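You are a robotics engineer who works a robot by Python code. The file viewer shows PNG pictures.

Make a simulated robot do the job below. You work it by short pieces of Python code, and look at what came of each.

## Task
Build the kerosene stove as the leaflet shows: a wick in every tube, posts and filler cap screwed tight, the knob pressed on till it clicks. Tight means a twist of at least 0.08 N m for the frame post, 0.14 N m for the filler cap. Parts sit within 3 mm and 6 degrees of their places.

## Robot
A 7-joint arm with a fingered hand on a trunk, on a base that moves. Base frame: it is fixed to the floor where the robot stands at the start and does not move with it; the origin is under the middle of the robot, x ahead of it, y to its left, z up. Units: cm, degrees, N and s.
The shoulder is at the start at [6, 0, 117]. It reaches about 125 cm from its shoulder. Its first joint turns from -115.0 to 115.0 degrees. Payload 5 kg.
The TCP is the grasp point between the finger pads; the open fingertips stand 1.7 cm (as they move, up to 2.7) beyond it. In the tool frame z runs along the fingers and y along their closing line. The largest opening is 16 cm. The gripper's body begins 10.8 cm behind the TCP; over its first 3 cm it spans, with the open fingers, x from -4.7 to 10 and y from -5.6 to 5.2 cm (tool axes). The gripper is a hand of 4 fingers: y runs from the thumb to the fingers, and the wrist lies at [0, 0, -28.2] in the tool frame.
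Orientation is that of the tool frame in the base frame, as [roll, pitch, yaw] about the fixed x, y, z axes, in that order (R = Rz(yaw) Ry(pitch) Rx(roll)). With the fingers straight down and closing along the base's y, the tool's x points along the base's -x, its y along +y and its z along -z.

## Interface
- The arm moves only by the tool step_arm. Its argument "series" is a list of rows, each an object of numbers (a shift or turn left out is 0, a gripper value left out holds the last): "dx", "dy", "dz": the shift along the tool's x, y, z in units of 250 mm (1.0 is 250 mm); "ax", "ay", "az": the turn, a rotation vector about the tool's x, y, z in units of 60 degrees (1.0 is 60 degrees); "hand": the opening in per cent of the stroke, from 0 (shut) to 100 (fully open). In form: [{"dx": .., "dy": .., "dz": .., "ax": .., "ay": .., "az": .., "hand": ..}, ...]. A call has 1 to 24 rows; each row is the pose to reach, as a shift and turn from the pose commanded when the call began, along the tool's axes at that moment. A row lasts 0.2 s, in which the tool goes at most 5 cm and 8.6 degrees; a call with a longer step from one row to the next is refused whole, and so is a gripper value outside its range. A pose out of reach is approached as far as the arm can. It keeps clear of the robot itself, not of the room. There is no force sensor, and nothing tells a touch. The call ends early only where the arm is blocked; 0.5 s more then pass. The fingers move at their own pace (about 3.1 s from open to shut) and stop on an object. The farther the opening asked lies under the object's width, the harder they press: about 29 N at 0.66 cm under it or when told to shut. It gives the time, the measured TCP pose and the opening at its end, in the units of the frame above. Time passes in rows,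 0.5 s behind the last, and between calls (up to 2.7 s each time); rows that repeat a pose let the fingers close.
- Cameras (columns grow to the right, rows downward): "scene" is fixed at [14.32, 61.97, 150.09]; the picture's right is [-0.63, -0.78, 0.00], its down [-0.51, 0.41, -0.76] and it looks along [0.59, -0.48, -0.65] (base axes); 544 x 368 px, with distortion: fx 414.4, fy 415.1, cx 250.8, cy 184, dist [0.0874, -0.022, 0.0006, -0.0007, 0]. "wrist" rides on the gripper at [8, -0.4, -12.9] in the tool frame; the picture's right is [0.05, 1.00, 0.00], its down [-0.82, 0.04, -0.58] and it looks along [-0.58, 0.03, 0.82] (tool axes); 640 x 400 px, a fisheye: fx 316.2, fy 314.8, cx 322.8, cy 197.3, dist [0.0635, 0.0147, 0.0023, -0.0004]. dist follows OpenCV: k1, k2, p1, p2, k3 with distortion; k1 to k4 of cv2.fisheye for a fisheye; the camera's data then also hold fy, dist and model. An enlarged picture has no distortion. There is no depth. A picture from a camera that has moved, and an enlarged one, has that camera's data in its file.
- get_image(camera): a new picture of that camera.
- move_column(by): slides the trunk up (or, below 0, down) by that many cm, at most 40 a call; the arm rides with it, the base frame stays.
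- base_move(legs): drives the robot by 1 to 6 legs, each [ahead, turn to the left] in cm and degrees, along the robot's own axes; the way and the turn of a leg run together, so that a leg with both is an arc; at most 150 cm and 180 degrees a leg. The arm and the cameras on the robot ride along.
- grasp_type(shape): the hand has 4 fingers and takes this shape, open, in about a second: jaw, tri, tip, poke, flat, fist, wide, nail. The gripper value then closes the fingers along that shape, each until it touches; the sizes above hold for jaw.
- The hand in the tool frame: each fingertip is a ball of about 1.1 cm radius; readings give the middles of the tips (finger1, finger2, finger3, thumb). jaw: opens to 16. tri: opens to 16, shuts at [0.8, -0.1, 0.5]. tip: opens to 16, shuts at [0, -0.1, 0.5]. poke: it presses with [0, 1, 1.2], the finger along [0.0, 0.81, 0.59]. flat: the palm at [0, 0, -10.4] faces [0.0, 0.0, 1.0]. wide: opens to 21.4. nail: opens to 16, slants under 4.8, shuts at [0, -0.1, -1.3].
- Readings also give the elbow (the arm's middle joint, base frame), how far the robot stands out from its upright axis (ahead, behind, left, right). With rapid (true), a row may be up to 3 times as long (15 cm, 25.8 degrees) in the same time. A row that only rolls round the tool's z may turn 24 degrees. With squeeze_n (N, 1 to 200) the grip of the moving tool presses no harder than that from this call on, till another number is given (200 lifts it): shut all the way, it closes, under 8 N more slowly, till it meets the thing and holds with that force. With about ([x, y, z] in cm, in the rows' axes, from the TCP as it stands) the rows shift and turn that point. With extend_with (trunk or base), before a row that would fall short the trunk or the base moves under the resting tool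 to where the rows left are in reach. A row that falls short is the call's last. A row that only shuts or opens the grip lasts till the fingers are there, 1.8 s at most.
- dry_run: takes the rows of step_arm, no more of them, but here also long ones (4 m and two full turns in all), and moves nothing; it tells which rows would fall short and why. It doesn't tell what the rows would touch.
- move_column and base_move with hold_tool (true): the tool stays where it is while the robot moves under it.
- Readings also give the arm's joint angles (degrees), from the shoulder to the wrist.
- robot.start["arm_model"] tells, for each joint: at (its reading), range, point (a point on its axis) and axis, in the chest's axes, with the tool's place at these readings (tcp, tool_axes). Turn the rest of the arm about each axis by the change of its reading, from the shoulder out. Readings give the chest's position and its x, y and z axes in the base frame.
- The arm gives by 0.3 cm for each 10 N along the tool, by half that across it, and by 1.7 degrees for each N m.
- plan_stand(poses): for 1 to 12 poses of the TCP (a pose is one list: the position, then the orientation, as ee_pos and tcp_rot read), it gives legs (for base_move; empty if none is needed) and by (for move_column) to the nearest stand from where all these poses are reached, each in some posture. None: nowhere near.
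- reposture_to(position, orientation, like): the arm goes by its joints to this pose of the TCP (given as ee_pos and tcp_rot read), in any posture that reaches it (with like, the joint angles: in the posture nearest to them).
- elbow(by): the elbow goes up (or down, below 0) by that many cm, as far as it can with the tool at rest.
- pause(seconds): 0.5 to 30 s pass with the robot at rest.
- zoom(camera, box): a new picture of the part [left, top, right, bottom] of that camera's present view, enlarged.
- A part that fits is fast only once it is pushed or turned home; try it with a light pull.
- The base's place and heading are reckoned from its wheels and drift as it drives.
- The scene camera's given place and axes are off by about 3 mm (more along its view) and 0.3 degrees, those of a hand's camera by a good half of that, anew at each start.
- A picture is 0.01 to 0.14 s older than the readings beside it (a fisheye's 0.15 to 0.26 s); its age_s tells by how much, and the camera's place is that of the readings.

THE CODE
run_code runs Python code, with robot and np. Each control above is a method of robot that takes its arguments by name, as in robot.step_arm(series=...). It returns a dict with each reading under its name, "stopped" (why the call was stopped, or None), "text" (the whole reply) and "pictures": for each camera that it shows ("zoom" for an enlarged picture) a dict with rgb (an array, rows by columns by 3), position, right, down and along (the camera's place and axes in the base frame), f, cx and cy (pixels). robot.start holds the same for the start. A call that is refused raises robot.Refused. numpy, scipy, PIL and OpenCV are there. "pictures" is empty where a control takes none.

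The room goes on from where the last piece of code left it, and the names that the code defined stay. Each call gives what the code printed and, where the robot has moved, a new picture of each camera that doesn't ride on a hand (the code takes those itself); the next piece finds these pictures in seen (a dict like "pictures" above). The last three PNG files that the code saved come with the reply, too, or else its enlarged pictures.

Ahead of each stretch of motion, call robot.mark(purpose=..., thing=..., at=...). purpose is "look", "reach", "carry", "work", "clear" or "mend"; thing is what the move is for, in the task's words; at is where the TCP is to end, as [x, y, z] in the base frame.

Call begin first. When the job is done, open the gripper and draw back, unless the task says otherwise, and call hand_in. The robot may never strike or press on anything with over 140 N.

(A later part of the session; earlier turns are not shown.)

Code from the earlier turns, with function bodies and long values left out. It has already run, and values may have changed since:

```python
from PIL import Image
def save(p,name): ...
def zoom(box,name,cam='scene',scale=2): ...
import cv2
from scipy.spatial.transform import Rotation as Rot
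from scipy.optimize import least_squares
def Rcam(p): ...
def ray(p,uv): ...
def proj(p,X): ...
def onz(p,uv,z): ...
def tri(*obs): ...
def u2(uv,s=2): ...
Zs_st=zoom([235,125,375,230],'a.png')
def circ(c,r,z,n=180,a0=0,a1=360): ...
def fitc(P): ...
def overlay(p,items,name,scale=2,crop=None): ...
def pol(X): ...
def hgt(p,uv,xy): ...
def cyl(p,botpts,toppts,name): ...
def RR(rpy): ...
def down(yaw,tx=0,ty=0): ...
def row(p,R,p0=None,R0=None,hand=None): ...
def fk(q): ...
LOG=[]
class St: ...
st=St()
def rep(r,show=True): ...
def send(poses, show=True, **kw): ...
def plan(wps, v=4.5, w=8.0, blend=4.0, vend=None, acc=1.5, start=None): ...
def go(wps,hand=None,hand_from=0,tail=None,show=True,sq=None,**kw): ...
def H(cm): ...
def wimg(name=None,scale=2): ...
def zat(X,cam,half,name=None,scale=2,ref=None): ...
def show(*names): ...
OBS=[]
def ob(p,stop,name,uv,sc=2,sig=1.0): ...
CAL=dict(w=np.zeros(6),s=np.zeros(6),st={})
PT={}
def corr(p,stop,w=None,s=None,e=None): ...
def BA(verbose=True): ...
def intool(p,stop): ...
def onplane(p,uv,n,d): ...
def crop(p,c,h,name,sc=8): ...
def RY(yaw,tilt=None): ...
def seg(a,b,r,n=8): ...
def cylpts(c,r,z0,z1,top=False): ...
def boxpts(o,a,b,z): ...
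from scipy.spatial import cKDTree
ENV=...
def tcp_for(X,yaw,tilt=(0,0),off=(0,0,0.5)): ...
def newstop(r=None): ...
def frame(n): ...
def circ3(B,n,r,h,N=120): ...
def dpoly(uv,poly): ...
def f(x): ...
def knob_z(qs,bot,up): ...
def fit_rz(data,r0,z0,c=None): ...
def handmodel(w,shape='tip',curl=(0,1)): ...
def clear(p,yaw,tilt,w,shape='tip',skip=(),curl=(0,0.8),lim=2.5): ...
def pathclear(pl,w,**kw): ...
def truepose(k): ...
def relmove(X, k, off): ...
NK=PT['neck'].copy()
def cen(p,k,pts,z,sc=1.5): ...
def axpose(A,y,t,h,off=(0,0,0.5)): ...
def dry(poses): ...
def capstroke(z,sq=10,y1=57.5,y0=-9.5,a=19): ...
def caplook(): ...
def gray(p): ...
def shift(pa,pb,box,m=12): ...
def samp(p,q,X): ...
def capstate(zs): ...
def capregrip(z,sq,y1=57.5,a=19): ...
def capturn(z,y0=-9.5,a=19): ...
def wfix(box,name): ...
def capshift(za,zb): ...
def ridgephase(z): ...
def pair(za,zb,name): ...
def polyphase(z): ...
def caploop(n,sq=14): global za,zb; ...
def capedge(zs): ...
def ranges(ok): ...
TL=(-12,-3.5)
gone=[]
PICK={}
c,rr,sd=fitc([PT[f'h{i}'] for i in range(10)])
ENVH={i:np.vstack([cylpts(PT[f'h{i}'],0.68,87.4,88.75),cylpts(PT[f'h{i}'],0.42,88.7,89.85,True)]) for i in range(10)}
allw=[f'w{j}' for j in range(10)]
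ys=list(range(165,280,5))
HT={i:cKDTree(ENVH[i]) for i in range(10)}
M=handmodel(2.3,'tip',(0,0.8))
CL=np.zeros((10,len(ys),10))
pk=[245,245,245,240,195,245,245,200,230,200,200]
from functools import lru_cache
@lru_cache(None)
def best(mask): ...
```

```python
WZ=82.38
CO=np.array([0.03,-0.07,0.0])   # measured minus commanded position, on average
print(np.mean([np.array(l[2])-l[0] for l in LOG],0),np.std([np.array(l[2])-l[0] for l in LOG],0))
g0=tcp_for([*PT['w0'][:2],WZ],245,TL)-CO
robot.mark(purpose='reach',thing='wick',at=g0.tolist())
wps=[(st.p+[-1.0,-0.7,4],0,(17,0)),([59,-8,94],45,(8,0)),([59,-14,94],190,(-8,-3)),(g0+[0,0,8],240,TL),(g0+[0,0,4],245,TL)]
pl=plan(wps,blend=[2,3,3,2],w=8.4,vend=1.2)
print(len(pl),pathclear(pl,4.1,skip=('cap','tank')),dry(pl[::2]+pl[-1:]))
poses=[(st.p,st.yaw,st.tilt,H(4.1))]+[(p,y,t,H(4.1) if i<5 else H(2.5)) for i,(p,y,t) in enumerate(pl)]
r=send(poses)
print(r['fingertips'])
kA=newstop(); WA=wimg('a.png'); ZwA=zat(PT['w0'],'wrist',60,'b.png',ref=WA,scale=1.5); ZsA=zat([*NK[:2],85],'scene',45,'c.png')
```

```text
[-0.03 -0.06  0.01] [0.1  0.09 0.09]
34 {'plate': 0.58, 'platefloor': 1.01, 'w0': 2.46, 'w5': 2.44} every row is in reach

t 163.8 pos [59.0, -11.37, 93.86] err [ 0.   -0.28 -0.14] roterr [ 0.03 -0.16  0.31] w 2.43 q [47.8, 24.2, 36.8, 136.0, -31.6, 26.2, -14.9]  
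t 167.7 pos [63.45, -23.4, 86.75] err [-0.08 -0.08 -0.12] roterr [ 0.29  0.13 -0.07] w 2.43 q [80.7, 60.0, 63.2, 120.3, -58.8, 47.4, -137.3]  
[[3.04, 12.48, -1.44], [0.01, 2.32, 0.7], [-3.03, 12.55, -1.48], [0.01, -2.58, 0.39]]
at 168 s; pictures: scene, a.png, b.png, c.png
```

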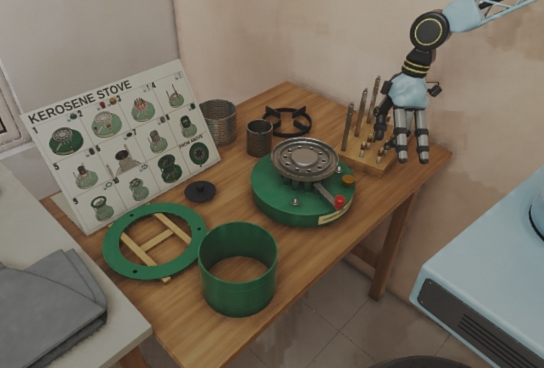

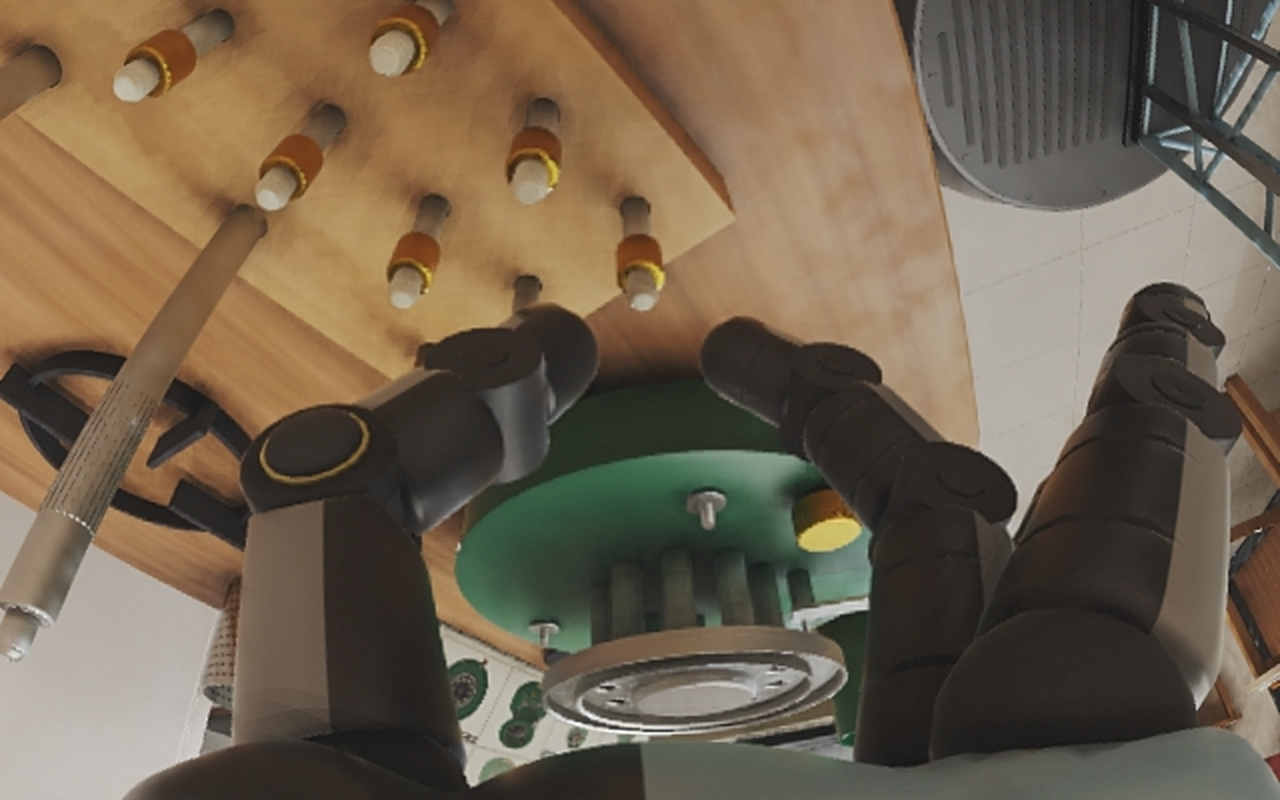

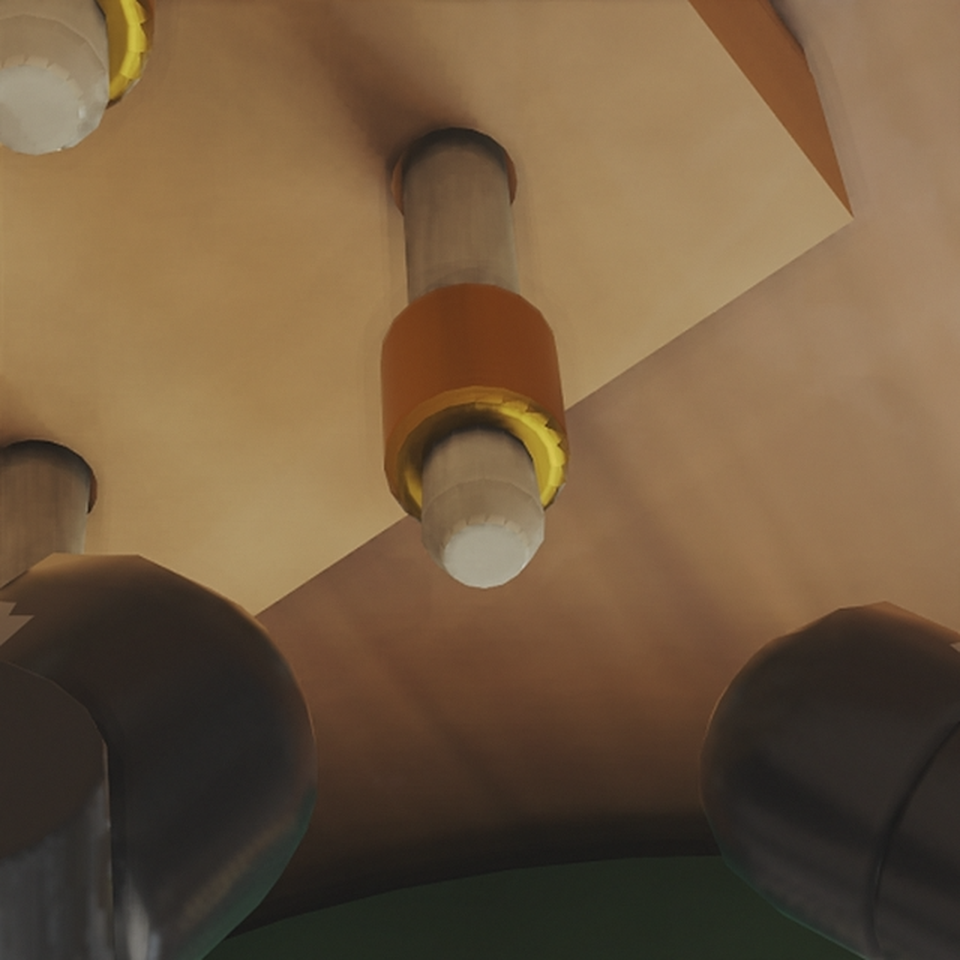

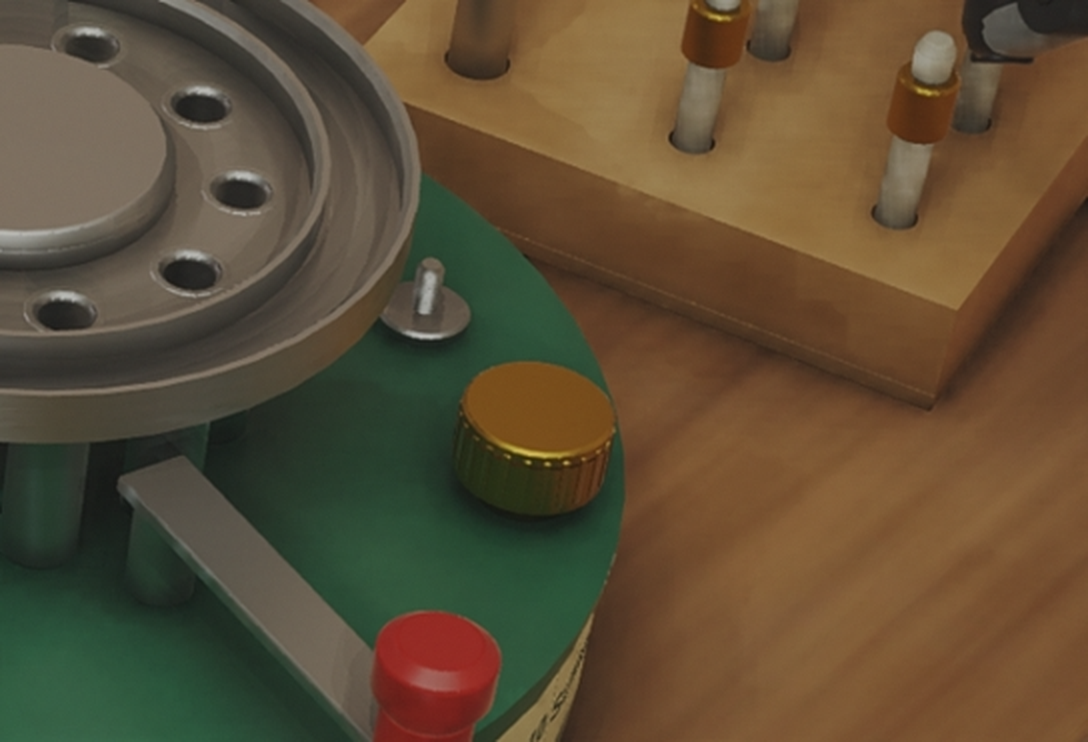

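```python
print(st.last['text'])
def swivels(p,R,chest=np.array([9.92,-0.05,117.0]),q0=None,els=None):
    out=[];q=np.array(st.last['joint angles'] if q0 is None else q0,float)
    for ey in els:
        def f(x):
            t,Rm,pts=fk(x); return np.r_[t+chest-p,Rot.from_matrix(Rm@R.as_matrix().T).as_rotvec(degrees=True),(pts[3][1]+chest[1]-ey)]
        s=least_squares(f,q); q=s.x; out.append((ey,q.round(0),(fk(q)[2][3]+chest).round(0),round(s.cost,2)))
    return out
for i,y in ((0,245),(3,240),(8,236)):
    print(i,y)
    for o in swivels(tcp_for([*PT[f'w{i}'][:2],WZ],y,TL),RY(y,TL),els=(-42,-36,-30,-24,-18,-12)): print('  ',o)
```

```text
clock: 167.7
ee_pos: [63.45, -23.4, 86.75]
tcp_rot: [176.2, 12.2, -115.5]
gripper_width: 2.43
shape: tip
fingertips: [[3.04, 12.48, -1.44], [0.01, 2.32, 0.7], [-3.03, 12.55, -1.48], [0.01, -2.58, 0.39]]
joint angles: [80.7, 60.0, 63.2, 120.3, -58.8, 47.4, -137.3]
elbow: [26.76, -43.06, 140.31]
joints allow a turn about the tool's z of: [360.0, -40.0]
trunk travel left (down, up): [-52.5, 46.5]
robot x, y, heading: [9.87, -0.01, -0.1]
stands out: [61.3, 31.0, 35.0, 52.3]
chest position: [10.04, -0.03, 116.99]
chest axes: [[1.0, -0.001, -0.0001], [0.001, 1.0, 0.0001], [0.0001, -0.0001, 1.0]]
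0 245
   (-42, array([  76.,   59.,   56.,  120.,  -59.,   41., -138.]), array([ 30., -42., 141.]), np.float64(0.0))
   (-36, array([  67.,   50.,   43.,  120.,  -41.,   31., -152.]), array([ 35., -36., 147.]), np.float64(0.0))
   (-30, array([  56.,   44.,   28.,  120.,  -19.,   26., -171.]), array([ 39., -30., 150.]), np.float64(0.0))
   (-24, array([  43.,   41.,   13.,  120.,    6.,   25., -194.]), array([ 43., -24., 152.]), np.float64(0.0))
   (-18, array([  30.,   40.,   -3.,  120.,   29.,   28., -214.]), array([ 47., -18., 152.]), np.float64(0.0))
   (-12, array([  17.,   42.,  -18.,  120.,   46.,   34., -228.]), array([ 50., -12., 151.]), np.float64(0.0))
3 240
   (-42, array([  75.,   59.,   48.,  105.,  -44.,   44., -156.]), array([ 30., -42., 140.]), np.float64(0.0))
   (-36, array([  64.,   51.,   31.,  105.,  -22.,   37., -173.]), array([ 36., -36., 145.]), np.float64(0.0))
   (-30, array([  51.,   47.,   14.,  105.,    2.,   35., -192.]), array([ 42., -30., 148.]), np.float64(0.0))
   (-24, array([  37.,   46.,   -4.,  105.,   23.,   37., -210.]), array([ 47., -24., 148.]), np.float64(0.0))
   (-18, array([  24.,   48.,  -21.,  105.,   41.,   43., -223.]), array([ 52., -18., 147.]), np.float64(0.0))
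   (-12, array([  13.,   53.,  -37.,  105.,   56.,   51., -233.]), array([ 56., -12., 144.]), np.float64(0.0))
8 236
   (-42, array([  72.,   62.,   50.,  100.,  -46.,   46., -149.]), array([ 33., -42., 138.]), np.float64(0.0))
   (-36, array([  61.,   54.,   34.,  100.,  -24.,   38., -164.]), array([ 38., -36., 144.]), np.float64(0.0))
   (-30, array([  49.,   49.,   17.,  100.,   -2.,   36., -182.]), array([ 43., -30., 146.]), np.float64(0.0))
   (-24, array([  37.,   48.,   -0.,  100.,   20.,   38., -199.]), array([ 48., -24., 147.]), np.float64(0.0))
   (-18, array([  25.,   49.,  -17.,  100.,   38.,   42., -213.]), array([ 52., -18., 146.]), np.float64(0.0))
   (-12, array([  13.,   53.,  -33.,  100.,   53.,   50., -223.]), array([ 56., -12., 144.]), np.float64(0.0))
at 168 s; pictures: none, as the robot has not moved
```

```python
ZwA2=zoom([120,0,340,160],'b.png','wrist',1.5)
ZwA3=zat([74,-4,84],'wrist',70,'c.png',ref=WA,scale=1.5)
r=robot.elbow(by=5); rep(r); print(r['elbow'],r['stands out'])
def scan(i,present,tilts,yr,w=2.3,n=3):
    for a in tilts:
        cs={y:clear(tcp_for([*PT[f'w{i}'][:2],82.4],y,(a,-3.5)),y,(a,-3.5),w,skip=[f'w{j}' for j in range(10) if j not in present],curl=(0,0.8)) for y in yr}
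        v={y:min(c.values(),default=2.5) for y,c in cs.items()}; t=sorted(v,key=v.get)[::-1][:n]
        print(i,a,[(y,v[y]) for y in t],cs[t[0]])
left=set(range(1,10))
for i in (4,9):
    left.discard(i); scan(i,left,(-4,-8,-12),range(120,200,2))
for i in (3,2,1,5,7,6,8):
    left.discard(i); scan(i,left,(6,12,16),range(-70,20,2))
```

```text
t 168.8 pos [63.46, -23.4, 86.73] err [-0.07 -0.08 -0.14] roterr [ 0.25  0.04 -0.2 ] w 2.43 q [75.2, 52.3, 54.3, 120.4, -48.1, 39.6, -145.3]  
[29.69, -38.93, 145.54] [61.3, 31.0, 35.0, 48.0]
4 -4 [(168, 0.48), (170, 0.27), (166, 0.24)] {'w1': 1.75, 'w2': 0.49, 'w3': 0.48, 'w6': 1.06, 'w7': 1.1, 'w8': 1.77, 'p1': 0.59, 'wall': 1.23, 'rack': 2.21}
4 -8 [(166, 0.41), (168, 0.29), (138, 0.19)] {'w1': 1.98, 'w2': 0.52, 'w3': 0.45, 'w6': 0.75, 'w7': 1.13, 'w8': 1.82, 'p1': 0.41, 'wall': 1.47, 'rack': 2.21}
4 -12 [(166, 0.31), (164, 0.24), (168, 0.11)] {'w1': 1.8, 'w2': 0.32, 'w3': 0.31, 'w6': 0.72, 'w7': 1.13, 'w8': 1.89, 'p1': 0.57, 'wall': 1.58, 'rack': 2.21}
9 -4 [(166, 0.38), (168, 0.31), (164, 0.27)] {'w6': 2.03, 'w7': 0.72, 'w8': 0.58, 'p1': 0.68, 'p2': 0.38, 'wall': 2.22, 'rack': 2.21}
9 -8 [(162, 0.66), (164, 0.55), (160, 0.44)] {'w7': 1.03, 'w8': 0.66, 'p1': 0.81, 'p2': 0.85, 'rack': 2.2}
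9 -12 [(162, 0.52), (160, 0.47), (164, 0.4)] {'w7': 0.8, 'w8': 0.52, 'p1': 0.77, 'p2': 1.52, 'rack': 2.2}
3 6 [(-42, 1.14), (-40, 1.11), (-44, 1.05)] {'w2': 1.77, 'w7': 1.14, 'w8': 1.15, 'wall': 1.52, 'rack': 2.2}
3 12 [(-44, 1.05), (-36, 1.04), (-38, 1.04)] {'w2': 1.77, 'w7': 1.05, 'w8': 1.12, 'wall': 1.97, 'rack': 2.21}
3 16 [(-36, 1.06), (-38, 1.02), (-40, 0.99)] {'w2': 1.15, 'w7': 1.06, 'w8': 1.47, 'wall': 1.13, 'rack': 2.2}
2 6 [(-30, 1.15), (-42, 1.13), (-32, 1.11)] {'w1': 1.18, 'w6': 1.15, 'w7': 1.68, 'rack': 2.21}
2 12 [(-34, 1.09), (-32, 1.07), (-36, 1.06)] {'w1': 1.19, 'w6': 1.09, 'w7': 1.54, 'rack': 2.21}
2 16 [(-36, 1.05), (-34, 1.04), (-38, 1.01)] {'w1': 1.16, 'w6': 1.05, 'w7': 1.46, 'rack': 2.2}
1 6 [(8, 2.21), (-2, 2.21), (-4, 2.21)] {'w8': 2.27, 'rack': 2.21}
1 12 [(8, 2.21), (-4, 2.21), (-6, 2.21)] {'w8': 2.49, 'rack': 2.21}
1 16 [(8, 2.21), (-4, 2.21), (-6, 2.21)] {'rack': 2.21}
5 6 [(-16, 0.57), (-14, 0.52), (-12, 0.46)] {'w6': 0.93, 'w7': 1.45, 'p0': 0.57, 'rack': 2.21}
5 12 [(-26, 1.27), (-24, 1.26), (-22, 1.21)] {'w6': 1.39, 'p0': 1.27, 'rack': 2.2}
5 16 [(-34, 1.65), (-32, 1.62), (-30, 1.54)] {'w6': 1.69, 'p0': 1.65, 'rack': 2.21}
7 6 [(-18, 0.47), (-20, 0.37), (-16, 0.36)] {'w6': 0.47, 'w8': 1.03, 'p0': 2.4, 'p1': 0.5, 'rack': 2.21}
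7 12 [(-32, 0.96), (-30, 0.94), (-34, 0.83)] {'w6': 1.06, 'w8': 1.63, 'p0': 2.38, 'p1': 0.96, 'rack': 2.21}
7 16 [(-40, 1.32), (-38, 1.27), (-42, 1.18)] {'w6': 1.39, 'w8': 1.94, 'p0': 2.49, 'p1': 1.32, 'rack': 2.2}
6 6 [(14, 1.23), (16, 1.21), (12, 0.97)] {'w8': 1.23, 'p0': 1.34, 'p1': 1.54, 'p2': 1.59, 'rack': 2.2}
6 12 [(16, 1.42), (-12, 1.16), (14, 1.15)] {'w8': 1.42, 'p0': 1.91, 'p1': 2.23, 'p2': 1.47, 'rack': 2.2}
6 16 [(-14, 1.62), (-16, 1.58), (-18, 1.38)] {'w8': 1.62, 'p0': 1.7, 'p1': 2.35, 'rack': 2.21}
8 6 [(6, 0.48), (4, 0.45), (2, 0.4)] {'p1': 0.94, 'p2': 2.15, 'wall': 0.48, 'rack': 2.2}
8 12 [(-20, 0.69), (-22, 0.65), (-18, 0.56)] {'p1': 0.81, 'p2': 1.34, 'wall': 0.69, 'rack': 2.2}
8 16 [(-22, 0.83), (-24, 0.78), (-20, 0.71)] {'p1': 0.99, 'p2': 2.04, 'wall': 0.83, 'rack': 2.2}
at 169 s; pictures: scene, b.png, c.png
```

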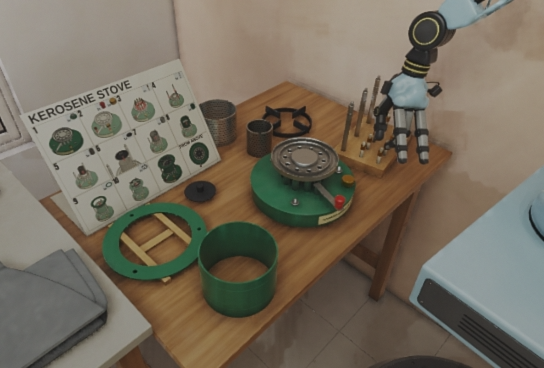

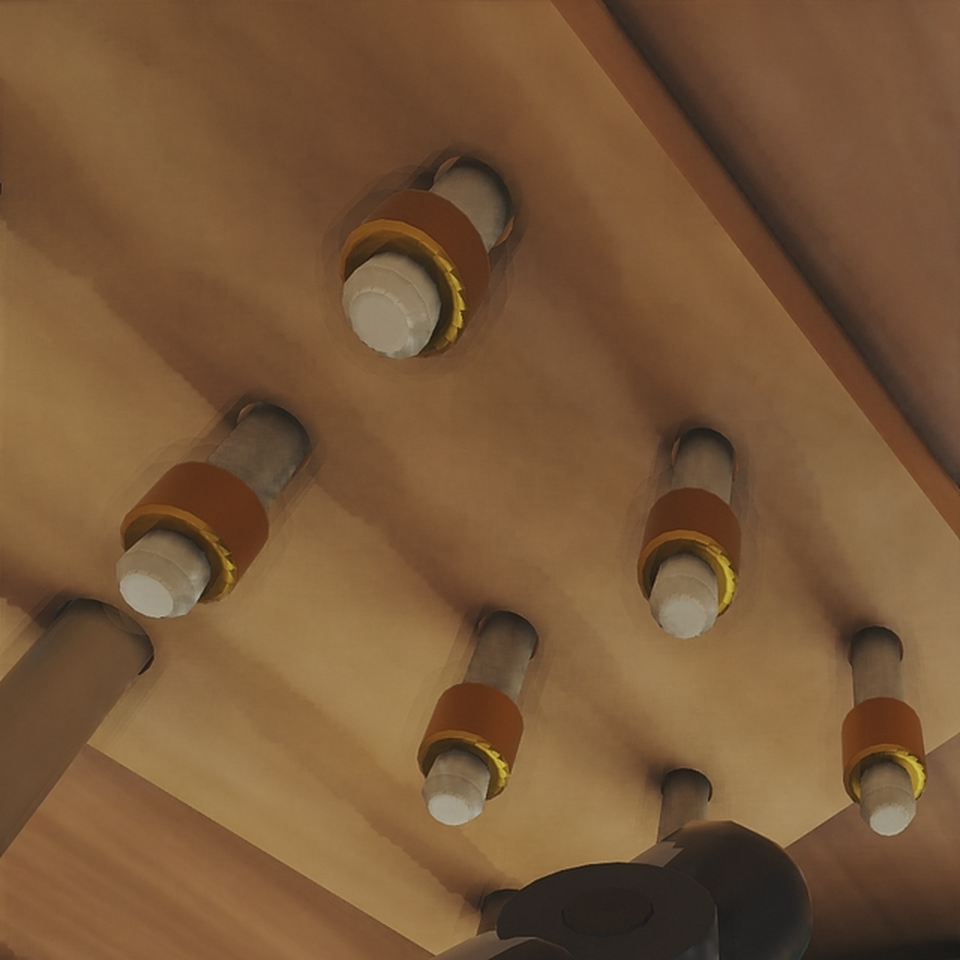

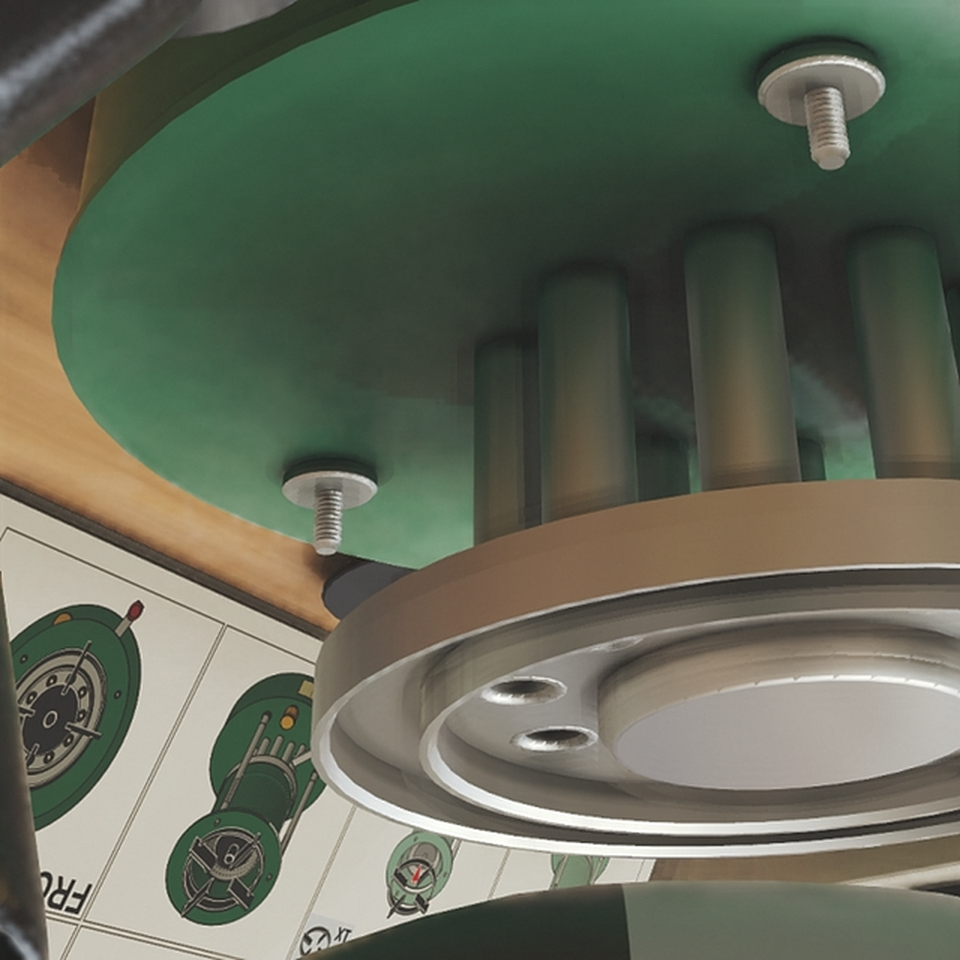

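```python
ob(ZwA,kA,'w0',(484,557),1.5,1.5);ob(ZwA,kA,'rk0',(853,217),1.5)
for n,a in (('w0',(891,820)),('w1',(684,616)),('w2',(378,320)),('w6',(450,809)),('w7',(147,596))): ob(ZwA2,kA,n,a,1.5,1.5)
for o in range(len(OBS)):
    if OBS[o][2][0]=='w' and OBS[o][1] in ('s',0): OBS[o]=(*OBS[o][:4],3.0)
BA(); print({n:PT[n] for n in PT if n[0] in 'wp'})
# stove shift from the scene camera
ZsB=zoom([235,125,375,230],'a.png')
def stove_motion(za,zb,feats,h=14):
    q=corr(za,'s'); A=[];B=[]
    for X in feats:
        u=proj(q,X)[0]; x,y=int(round(u[0])),int(round(u[1])); d,c=shift(za,zb,(x-h,y-h+4,x+h,y+h-4),8)
        if c>0.85: A.append(X[:2]);B.append(onz(q,u+d,X[2])[:2])
    A=np.array(A);B=np.array(B); ca,cb=A.mean(0),B.mean(0); a=A-ca;b=B-cb
    th=np.arctan2((a[:,0]*b[:,1]-a[:,1]*b[:,0]).sum(),(a*b).sum()); Rm=np.array([[np.cos(th),-np.sin(th)],[np.sin(th),np.cos(th)]])
    return Rm,cb-Rm@ca,len(A),np.degrees(th),np.std(B-(A@Rm.T+cb-Rm@ca))
FE=[PT[f'h{i}'] for i in range(10)]+[PT['sAw'],PT['sBw']]
Rm,tm,n,th,sd=stove_motion(Zs_st,ZsB,FE); print(n,th,sd)
def cur(X): X=np.array(X,float).copy(); X[:2]=Rm@X[:2]+tm; return X
c,rr,sd=fitc([PT[f'h{i}'] for i in range(10)]); C=c; print(C,rr,cur([*C,0]),cur(PT['neck'])-PT['neck'])
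p,R=truepose(kA); print('w0 in hand frame',RY(245).inv().apply(PT['w0']-p-R.apply([0,0,0.5])))
```

```text
cost 35.98597419942196 n 174 
w [ 0.25 -0.1  -0.02  0.14  0.27  0.02] [0.04 0.04 0.13 0.08 0.09 0.09] 
s [-0.17  0.53 -0.12 -0.02 -0.07 -0.08] [0.16 0.14 0.19 0.08 0.1  0.07]
0 [ 0.04  0.05 -0.01 -0.01  0.    0.04]
1 [ 0.12 -0.11  0.04 -0.12 -0.01  0.03]
2 [-0.06 -0.02 -0.01 -0.01 -0.02  0.02]
3 [-0.03 -0.   -0.02 -0.    0.01  0.02]
4 [ 0.02 -0.04 -0.01  0.01  0.03 -0.05]
5 [-0.03  0.06 -0.06  0.09  0.08  0.01]
7 [ 0.07  0.    0.08  0.02 -0.02  0.06]
10 [-0.04  0.05  0.08  0.02 -0.01 -0.05]
32 [-0.04  0.03 -0.09  0.03 -0.02 -0.07]
big [('w2', 1, array([-1.2,  2.6])), ('lv1', 5, array([ 2.7, -1.4]))]
{'w0': array([ 63.65, -23.3 ,  83.86]), 'w1': array([ 64.84, -27.63,  83.86]), 'w2': array([ 66.1 , -31.97,  83.86]), 'w3': array([ 67.28, -36.27,  83.86]), 'w4': array([ 68.53, -40.63,  83.86]), 'w5': array([ 68.43, -21.94,  83.86]), 'w6': array([ 69.66, -26.27,  83.86]), 'w7': array([ 70.9 , -30.59,  83.86]), 'w8': array([ 72.09, -34.89,  83.86]), 'w9': array([ 73.34, -39.25,  83.86]), 'p0': array([ 73.73, -20.38,  94.62]), 'p1': array([ 76.23, -29.06,  94.61]), 'p2': array([ 78.68, -37.68,  94.65]), 'pin': array([55.28,  3.27, 84.99])}
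12 0.25564506071436355 0.012318475183460817
[70.14 -0.09] 4.812572100581842 [70.22 -0.11  0.  ] [ 0.11 -0.06  0.  ]
w0 in hand frame [-0.06 -0.22  2.31]
at 169 s; pictures: a.png
```

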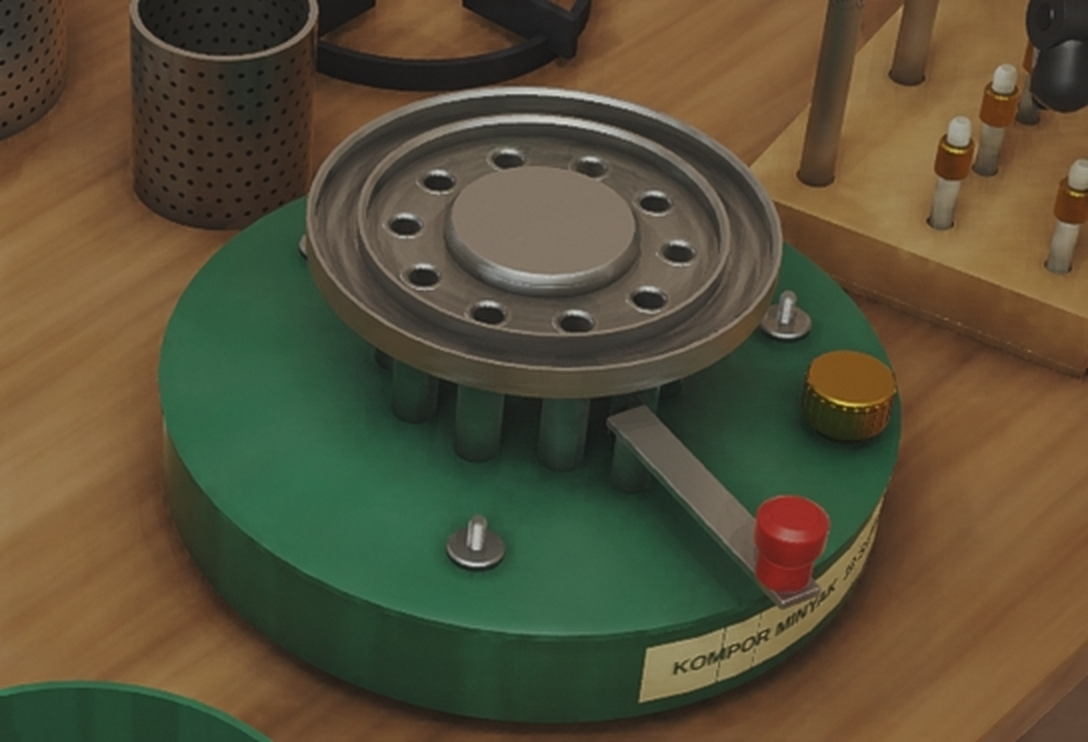

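```python
WZ=82.42; OFF=np.array([0,-0.03,0.5])
g=relmove([*PT['w0'][:2],WZ],kA,OFF); print(g,g0)
r=go([(g+[0,0,3],245),(g,245)],v=1.5,vend=0.6,blend=0.7,tail=[st.hand,0],sq=3)
print(r['fingertips'],r['elbow'],r['stands out'])
kB=newstop(); WBX=[268,100,376,208]; ZwB=zoom(WBX,'b.png','wrist',1.5); zat(PT['w0'],'scene',45,'c.png');
```

```text
[ 63.73 -23.35  83.12] [ 63.53 -23.32  82.87]
t 171.3 pos [63.5, -23.44, 83.02] err [-0.23 -0.09 -0.1 ] roterr [ 0.29  0.13 -0.17] w 0.91 q [72.7, 54.9, 50.5, 119.7, -51.2, 36.9, -143.9]  
[[3.05, 11.87, -1.07], [0.03, 1.37, 0.62], [-3.0, 11.91, -1.01], [0.03, -1.85, 0.38]] [31.74, -39.29, 143.5] [61.0, 31.0, 35.0, 48.7]
at 171 s; pictures: scene, b.png, c.png
```

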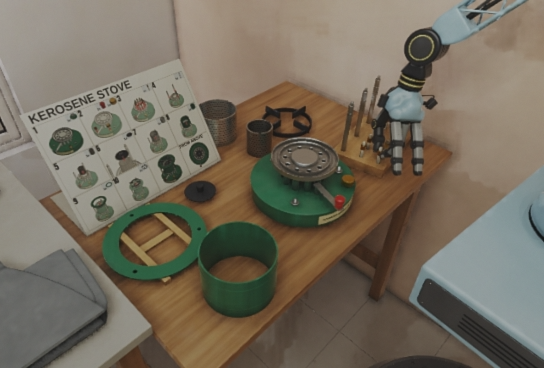

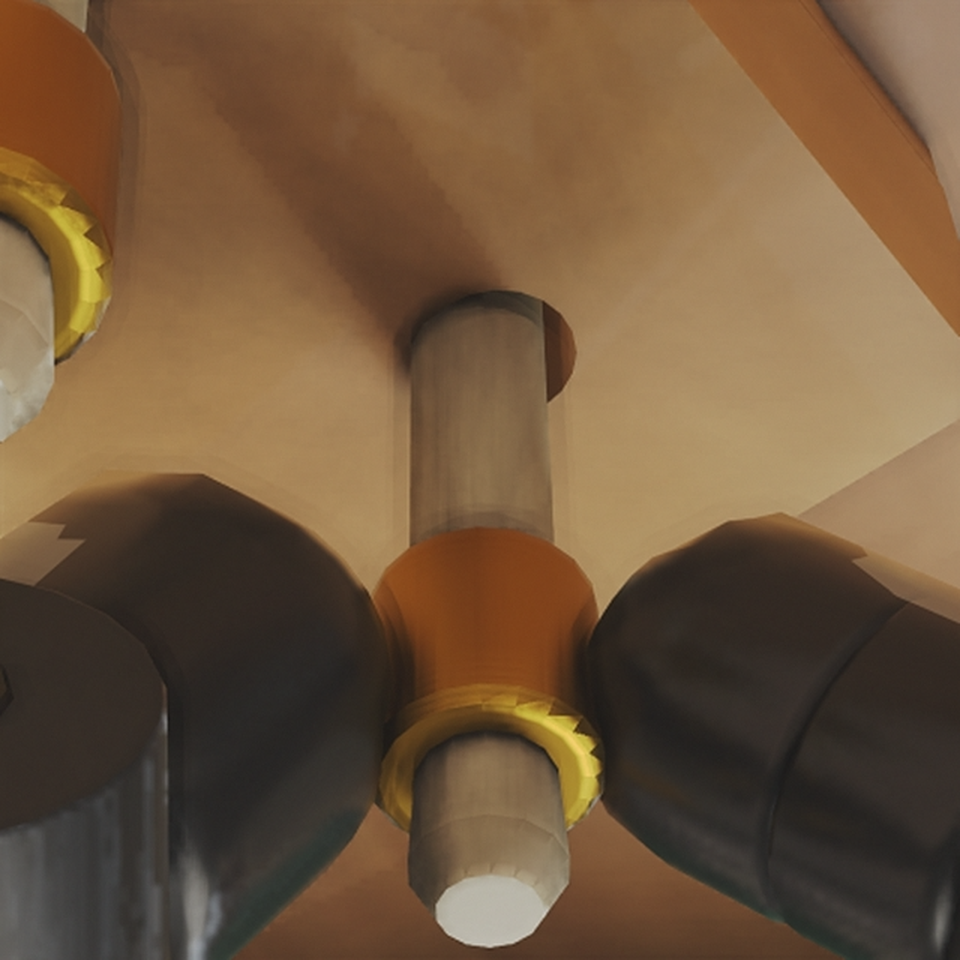

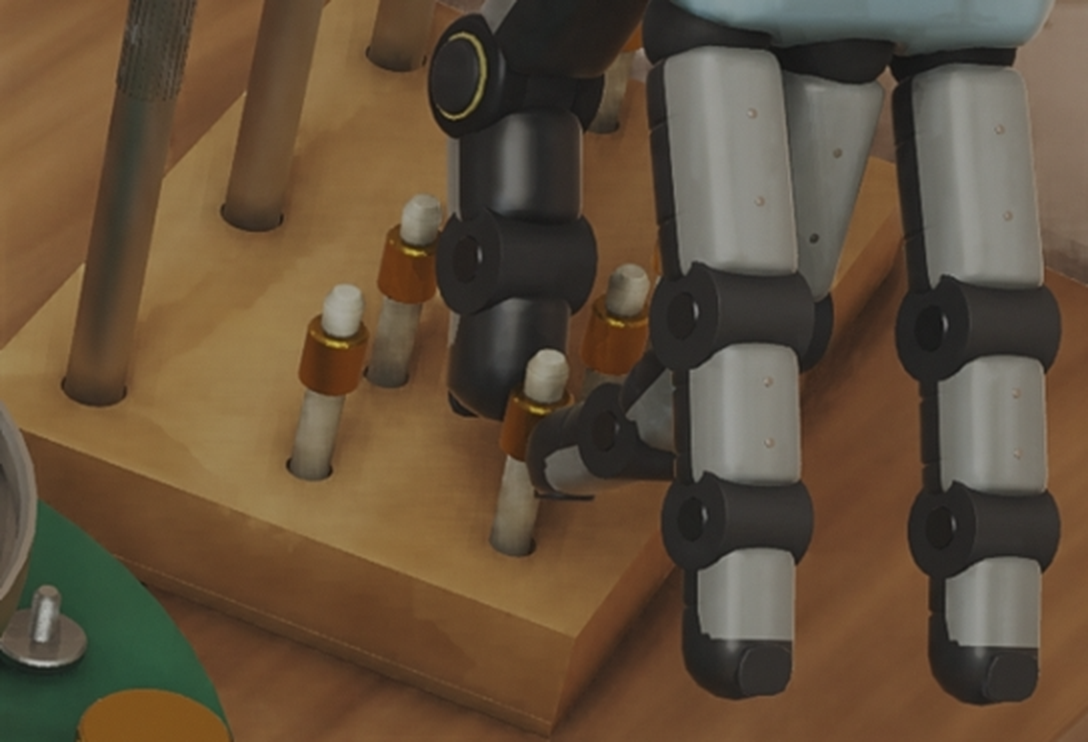

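```python
SEQ=[(0,245,-12),(1,-30,12),(2,-32,12),(3,-40,12),(5,-26,12),(7,-32,12),(6,-14,12),(8,-21,14),(4,165,-8),(9,160,-8)]
left=set(range(10))
for i,y,a in SEQ:
    left.discard(i); print(i,clear(tcp_for([*PT[f'w{i}'][:2],WZ],y,(a,-3.5)),y,(a,-3.5),2.3,skip=[f'w{j}' for j in range(10) if j not in left],curl=(0,0.8),lim=1.3))
ys=np.arange(-70,215,5); CLs={}
for a in (-12,12,14,-8):
    CL=np.zeros((10,len(ys),10))
    for i in range(10):
        for b,y in enumerate(ys):
            X=RY(y,(a,-3.5)).apply(M[:,:3])+tcp_for([*PT[f'h{i}'][:2],89.8],y,(a,-3.5))
            for j in range(10): CL[i,b,j]=9 if i==j else (HT[j].query(X)[0]-M[:,3]).min()
    CLs[a]=CL
pk=[s[1] for s in SEQ]+[180]
@lru_cache(None)
def best(mask):
    n=bin(mask).count('1')
    if n==10: return 0,()
    out=(1e9,())
    for i in range(10):
        if mask>>i&1: continue
        js=[j for j in range(10) if mask>>j&1]; cl=CLs[SEQ[n][2]][i][:,js].min(1) if js else np.full(len(ys),9.)
        cost=np.abs(ys-pk[n])*1.2+np.abs(ys-pk[n+1])+200*np.maximum(0,1.2-cl)+1e4*(cl<0.7); a=cost.argmin()
        b=best(mask|1<<i)
        if cost[a]+b[0]<out[0]: out=(cost[a]+b[0],((i,int(ys[a]),float(round(cl[a],2))),)+b[1])
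    return out
print(best(0))
```

```text
0 {'w1': 1.17, 'w6': 1.05}
1 {'w5': 1.22}
2 {'w6': 1.14}
3 {'w7': 1.07, 'w8': 1.23}
5 {'p0': 1.24}
7 {'w4': -0.62, 'w6': 1.15, 'p1': 0.88}
6 {'w4': 1.2, 'p0': 1.05}
8 {'w9': 1.14, 'p1': 0.88, 'wall': 0.67}
4 {'p1': 0.21}
9 {'p1': 0.34, 'p2': 0.6}
(np.float64(744.2113563129667), ((1, 210, 9.0), (5, -30, 5.41), (0, -40, 1.16), (6, -40, 1.17), (7, -30, 2.03), (4, -70, 1.04), (8, -15, 1.46), (9, 55, 1.27), (2, 165, 1.49), (3, 195, 1.15)))
at 171 s; pictures: none, as the robot has not moved
```

```python
left={4,5,6,7,8,9}
for i in (5,6,7,8):
    left.discard(i); scan(i,left,(12,16),range(-70,30,2),n=4)
left.discard(4); scan(4,left,(0,-8,12),range(110,215,2),n=4); scan(9,set(),(-8,-14,-20),range(110,215,2),n=4)
```

```text
5 12 [(-24, 1.26), (-26, 1.23), (-22, 1.18), (-20, 1.1)] {'w6': 1.26, 'p0': 1.26, 'rack': 2.2}
5 16 [(-34, 1.6), (-32, 1.57), (-30, 1.5), (-36, 1.47)] {'w6': 1.65, 'p0': 1.6, 'rack': 2.2}
6 12 [(-16, 0.92), (-18, 0.86), (-14, 0.84), (-20, 0.76)] {'w4': 1.15, 'w7': 0.92, 'w8': 1.71, 'p0': 0.95, 'p1': 1.49, 'rack': 2.21}
6 16 [(-20, 1.1), (-18, 1.02), (-16, 0.94), (-22, 0.89)] {'w4': 1.49, 'w7': 1.1, 'w8': 2.43, 'p0': 1.11, 'p1': 2.07, 'rack': 2.2}
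7 12 [(-16, 0.83), (-14, 0.82), (-12, 0.73), (-10, 0.64)] {'w4': 0.83, 'w8': 0.9, 'w9': 1.69, 'p1': 1.08, 'rack': 2.21}
7 16 [(-42, 1.09), (-44, 0.96), (-14, 0.84), (-46, 0.83)] {'w4': 1.09, 'w8': 1.92, 'p1': 1.1, 'rack': 2.21}
8 12 [(-20, 0.64), (-22, 0.61), (-18, 0.51), (-16, 0.44)] {'w4': 1.48, 'w9': 1.1, 'p1': 0.8, 'p2': 1.31, 'wall': 0.64, 'rack': 2.2}
8 16 [(-22, 0.78), (-24, 0.73), (-20, 0.67), (-18, 0.58)] {'w4': 1.4, 'w9': 1.19, 'p1': 0.95, 'p2': 2.0, 'wall': 0.78, 'rack': 2.2}
4 0 [(204, 1.01), (206, 0.99), (202, 0.99), (144, 0.99)] {'wall': 1.01, 'rack': 2.21}
4 -8 [(146, 1.65), (144, 1.32), (148, 1.26), (172, 1.1)] {'w9': 1.65, 'p1': 1.66, 'p2': 2.2, 'wall': 2.41, 'rack': 2.2}
4 12 [(212, 1.83), (210, 1.77), (214, 1.67), (208, 1.67)] {'p2': 1.83, 'wall': 1.89, 'rack': 2.2}
9 -8 [(198, 1.41), (200, 1.33), (202, 1.22), (204, 1.08)] {'p1': 1.41, 'p2': 1.98, 'wall': 1.47, 'rack': 2.2}
9 -14 [(196, 1.28), (198, 1.1), (200, 0.91), (194, 0.91)] {'p1': 1.28, 'wall': 1.3, 'rack': 2.2}
9 -20 [(194, 1.06), (196, 0.97), (198, 0.71), (192, 0.69)] {'p1': 1.06, 'wall': 1.25, 'rack': 2.2}
at 171 s; pictures: none, as the robot has not moved
```

```python
SEQ=[(0,245,-12),(1,-30,16),(2,-36,16),(3,-38,16),(5,-33,16),(6,-20,16),(7,-42,16),(8,-22,16),(4,146,-8),(9,198,-8)]
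HOLES=[(1,90),(5,-30),(0,-40),(6,-40),(7,-30),(4,-70),(8,-15),(9,55),(2,165),(3,195)]
CO=np.array([-0.03,-0.06,0.0])
ENV.pop('w0')
h=cur(PT['h1']); y=90
g=tcp_for([h[0],h[1],94.6],y,TL,OFF)-CO
robot.mark(purpose='carry',thing='wick',at=(g-[0,0,4.8]).tolist())
p0=st.p.copy()
lift=[(p0+[0,0,d],245,np.array(TL)) for d in (0.5,1.5,3.0,4.8)]
pl=lift+plan([(p0+[-1,1,14],215),(g+[0,0,3],95),(g,y)],blend=[4,2],w=8.4,vend=0.9,acc=2.2,start=lift[-1])
print(len(pl),pathclear(pl,1.3))
r=send([(p,yy,t,0) for p,yy,t in pl]); print(r['fingertips'],r['elbow'],r['stands out'])
kC=newstop(); WC=wimg('a.png'); ZwC=zat([h[0],h[1],90],'wrist',70,'b.png',ref=WC,scale=1.5); ZsC=zat([h[0],h[1],90.5],'scene',45,'c.png')
```

```text
26 {'w1': 1.41, 'w5': 1.66, 'w6': 1.67}
t 174.5 pos [66.16, -14.49, 97.43] err [-0.05 -0.15  0.01] roterr [0.06 0.19 0.04] w 0.83 q [56.8, 24.8, 42.6, 131.0, -27.1, 21.7, -81.5]  
t 177.6 pos [73.82, 3.19, 95.09] err [-0.03 -0.06  0.  ] roterr [-0.11  0.05 -0.04] w 0.83 q [0.6, 29.4, 11.7, 117.6, -31.8, 36.4, 35.8]  
[[2.97, 11.11, -0.26], [0.03, 1.37, 0.62], [-3.06, 11.07, -0.45], [0.03, -1.85, 0.38]] [44.46, 0.64, 158.39] [76.5, 31.0, 35.0, 35.0]
at 178 s; pictures: scene, a.png, b.png, c.png
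```

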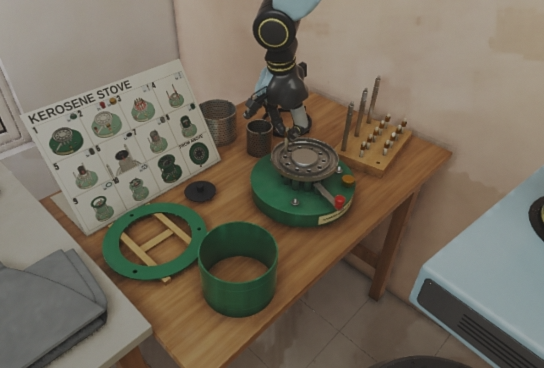

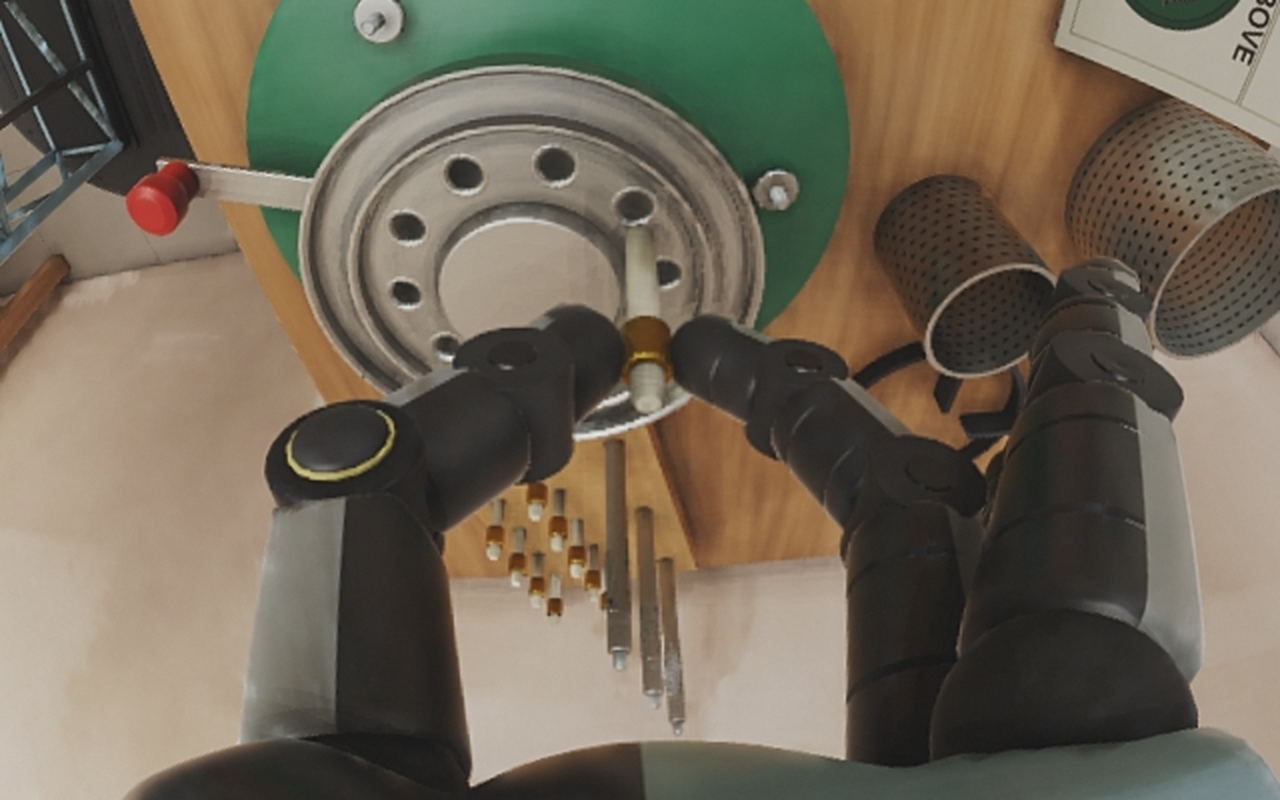

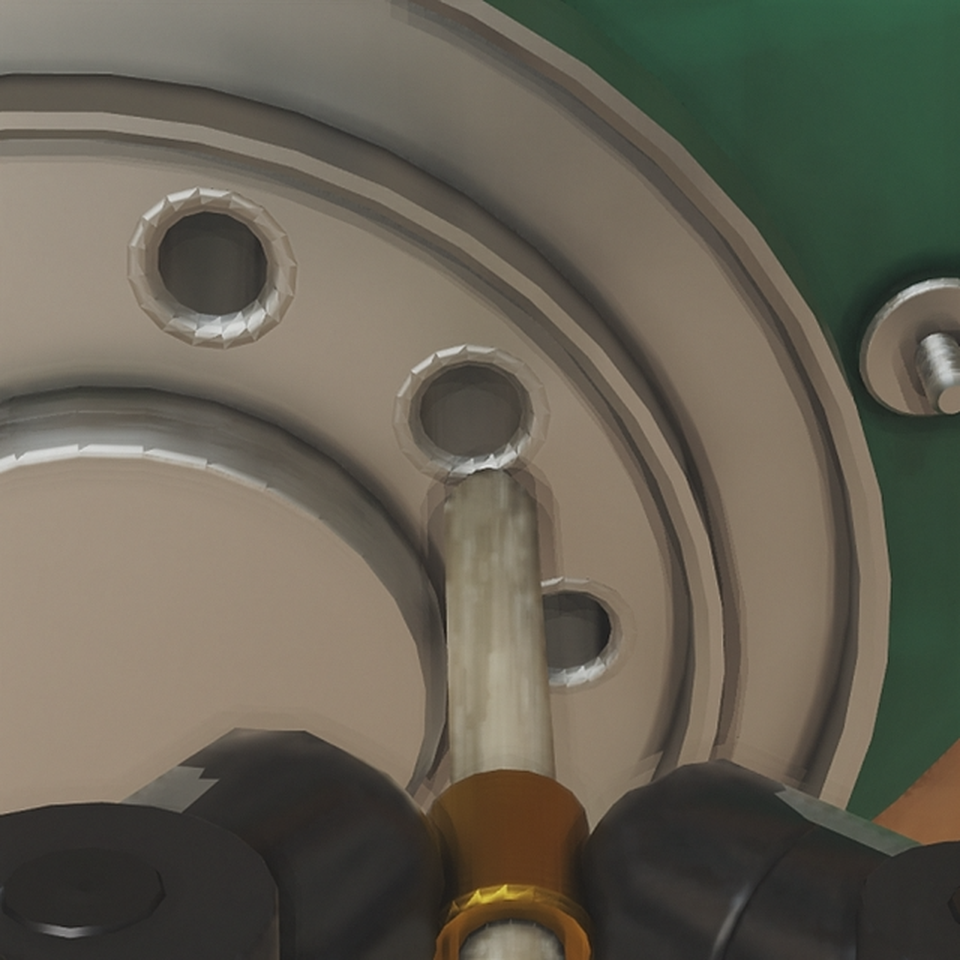

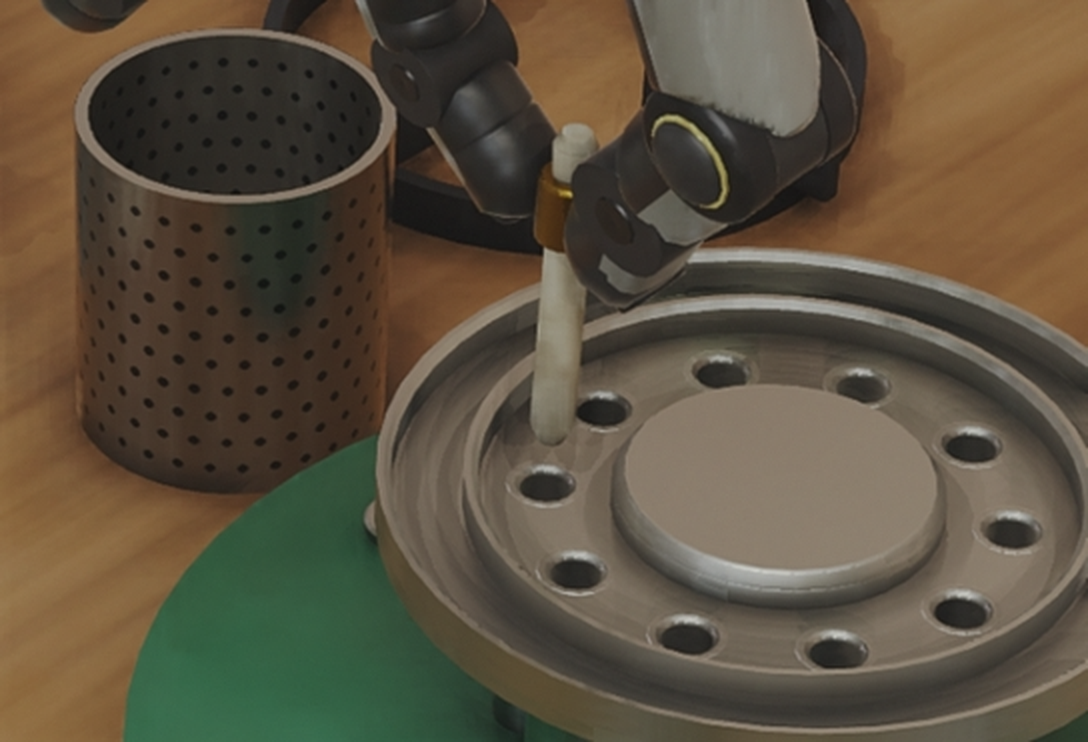

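```python
def hull(q,B,n,prof):
    P=np.vstack([proj(q,circ3(B,n,r,h,32)) for r,h in prof]).astype(np.float32); Hh=cv2.convexHull(P)[:,0,:].astype(float); return np.vstack([Hh,Hh[:1]])
def localpose(p,k,known,sc):
    # refine stop k from known points [(X,uv)] in picture p
    X=np.array([a for a,b in known]); uv=u2([b for a,b in known],sc)
    s=least_squares(lambda e:np.r_[(proj(corr(p,k,e=e),X)-uv).ravel()/1.5,e/np.r_[[0.07]*3,[0.12]*3]],np.zeros(6)); CAL['st'][k]=s.x; return s.x
def stemfit(views,B0,prof,top=None,zsig=1.0):
    def f(x):
        n=[x[3],x[4],1]; r=[dpoly(uv,hull(q,x[:3],n,prof))*wt for q,uv,wt in views]+[[(x[2]-B0[2])/zsig],x[3:5]/0.1]
        if top is not None: r.append((x[:2]+x[3:5]*(top[2]-x[2])-top[:2])/0.06)
        return np.concatenate(r)
    s=least_squares(f,[*B0,0,0],diff_step=None,x_scale=0.1,method='lm' if False else 'trf',jac=lambda x:np.array([(f(x+d)-f(x-d))/0.02 for d in np.eye(5)*0.01]).T); return s.x,s.fun
WPROF=[(0.28,0),(0.45,0.4),(0.45,5.0)]
print(localpose(ZwC,kC,[(cur(PT['h1']),(471,412)),(cur(PT['h2']),(212,267))],1.5))
p,R=truepose(kC); tp=p+R.apply(OFF)
x,res=stemfit([(corr(ZwC,kC),u2([(490,468),(445,520),(538,520),(451,760),(553,760),(465,478),(515,478)],1.5),0.7),(corr(ZsC,'s'),u2([(549,445),(532,410),(572,410),(542,270),(583,320)]),1.0)],[h[0],h[1],88.5],WPROF,tp)
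print(x,np.degrees(x[3:]),res,'offset',h[:2]-x[:2],'len below contact',tp[2]-x[2],'top off',x[:2]+x[3:5]*(tp[2]-x[2])-tp[:2])
```

```text
[ 0.12  0.12 -0.05  0.04 -0.06 -0.03]
[73.98  2.78 88.38 -0.02  0.04] [-1.33  2.55] [ 0.2  -0.34 -0.65  0.99  0.73 -0.49 -0.07  0.29  0.35  1.59  2.3  -1.6  -0.12 -0.23  0.45 -1.64 -2.51] offset [-0.16  0.31] len below contact 6.171267093168808 top off [-0.1  -0.15]
at 178 s; pictures: none, as the robot has not moved
```

```python
n=[x[3],x[4],1]
it=[np.vstack([circ3(x[:3],n,r,hh,24) for r,hh in WPROF]),circ(h,0.8,h[2],40),np.array([[h[0],h[1],zz] for zz in np.linspace(87.4,94,30)]),np.vstack([circ(cur(PT[f'h{i}']),0.8,h[2],24) for i in range(10)])]
overlay(corr(ZsC,'s'),it,'/tmp/o1.png',4,(900,200,1400,1100)); overlay(corr(ZwC,kC),it,'/tmp/o2.png',2,(440,380,860,1280))
Image.fromarray(np.hstack([np.array(Image.open('/tmp/o1.png')),np.array(Image.open('/tmp/o2.png'))])).save('a.png')
```

```text
at 178 s; pictures: o1.png, o2.png, a.png
```

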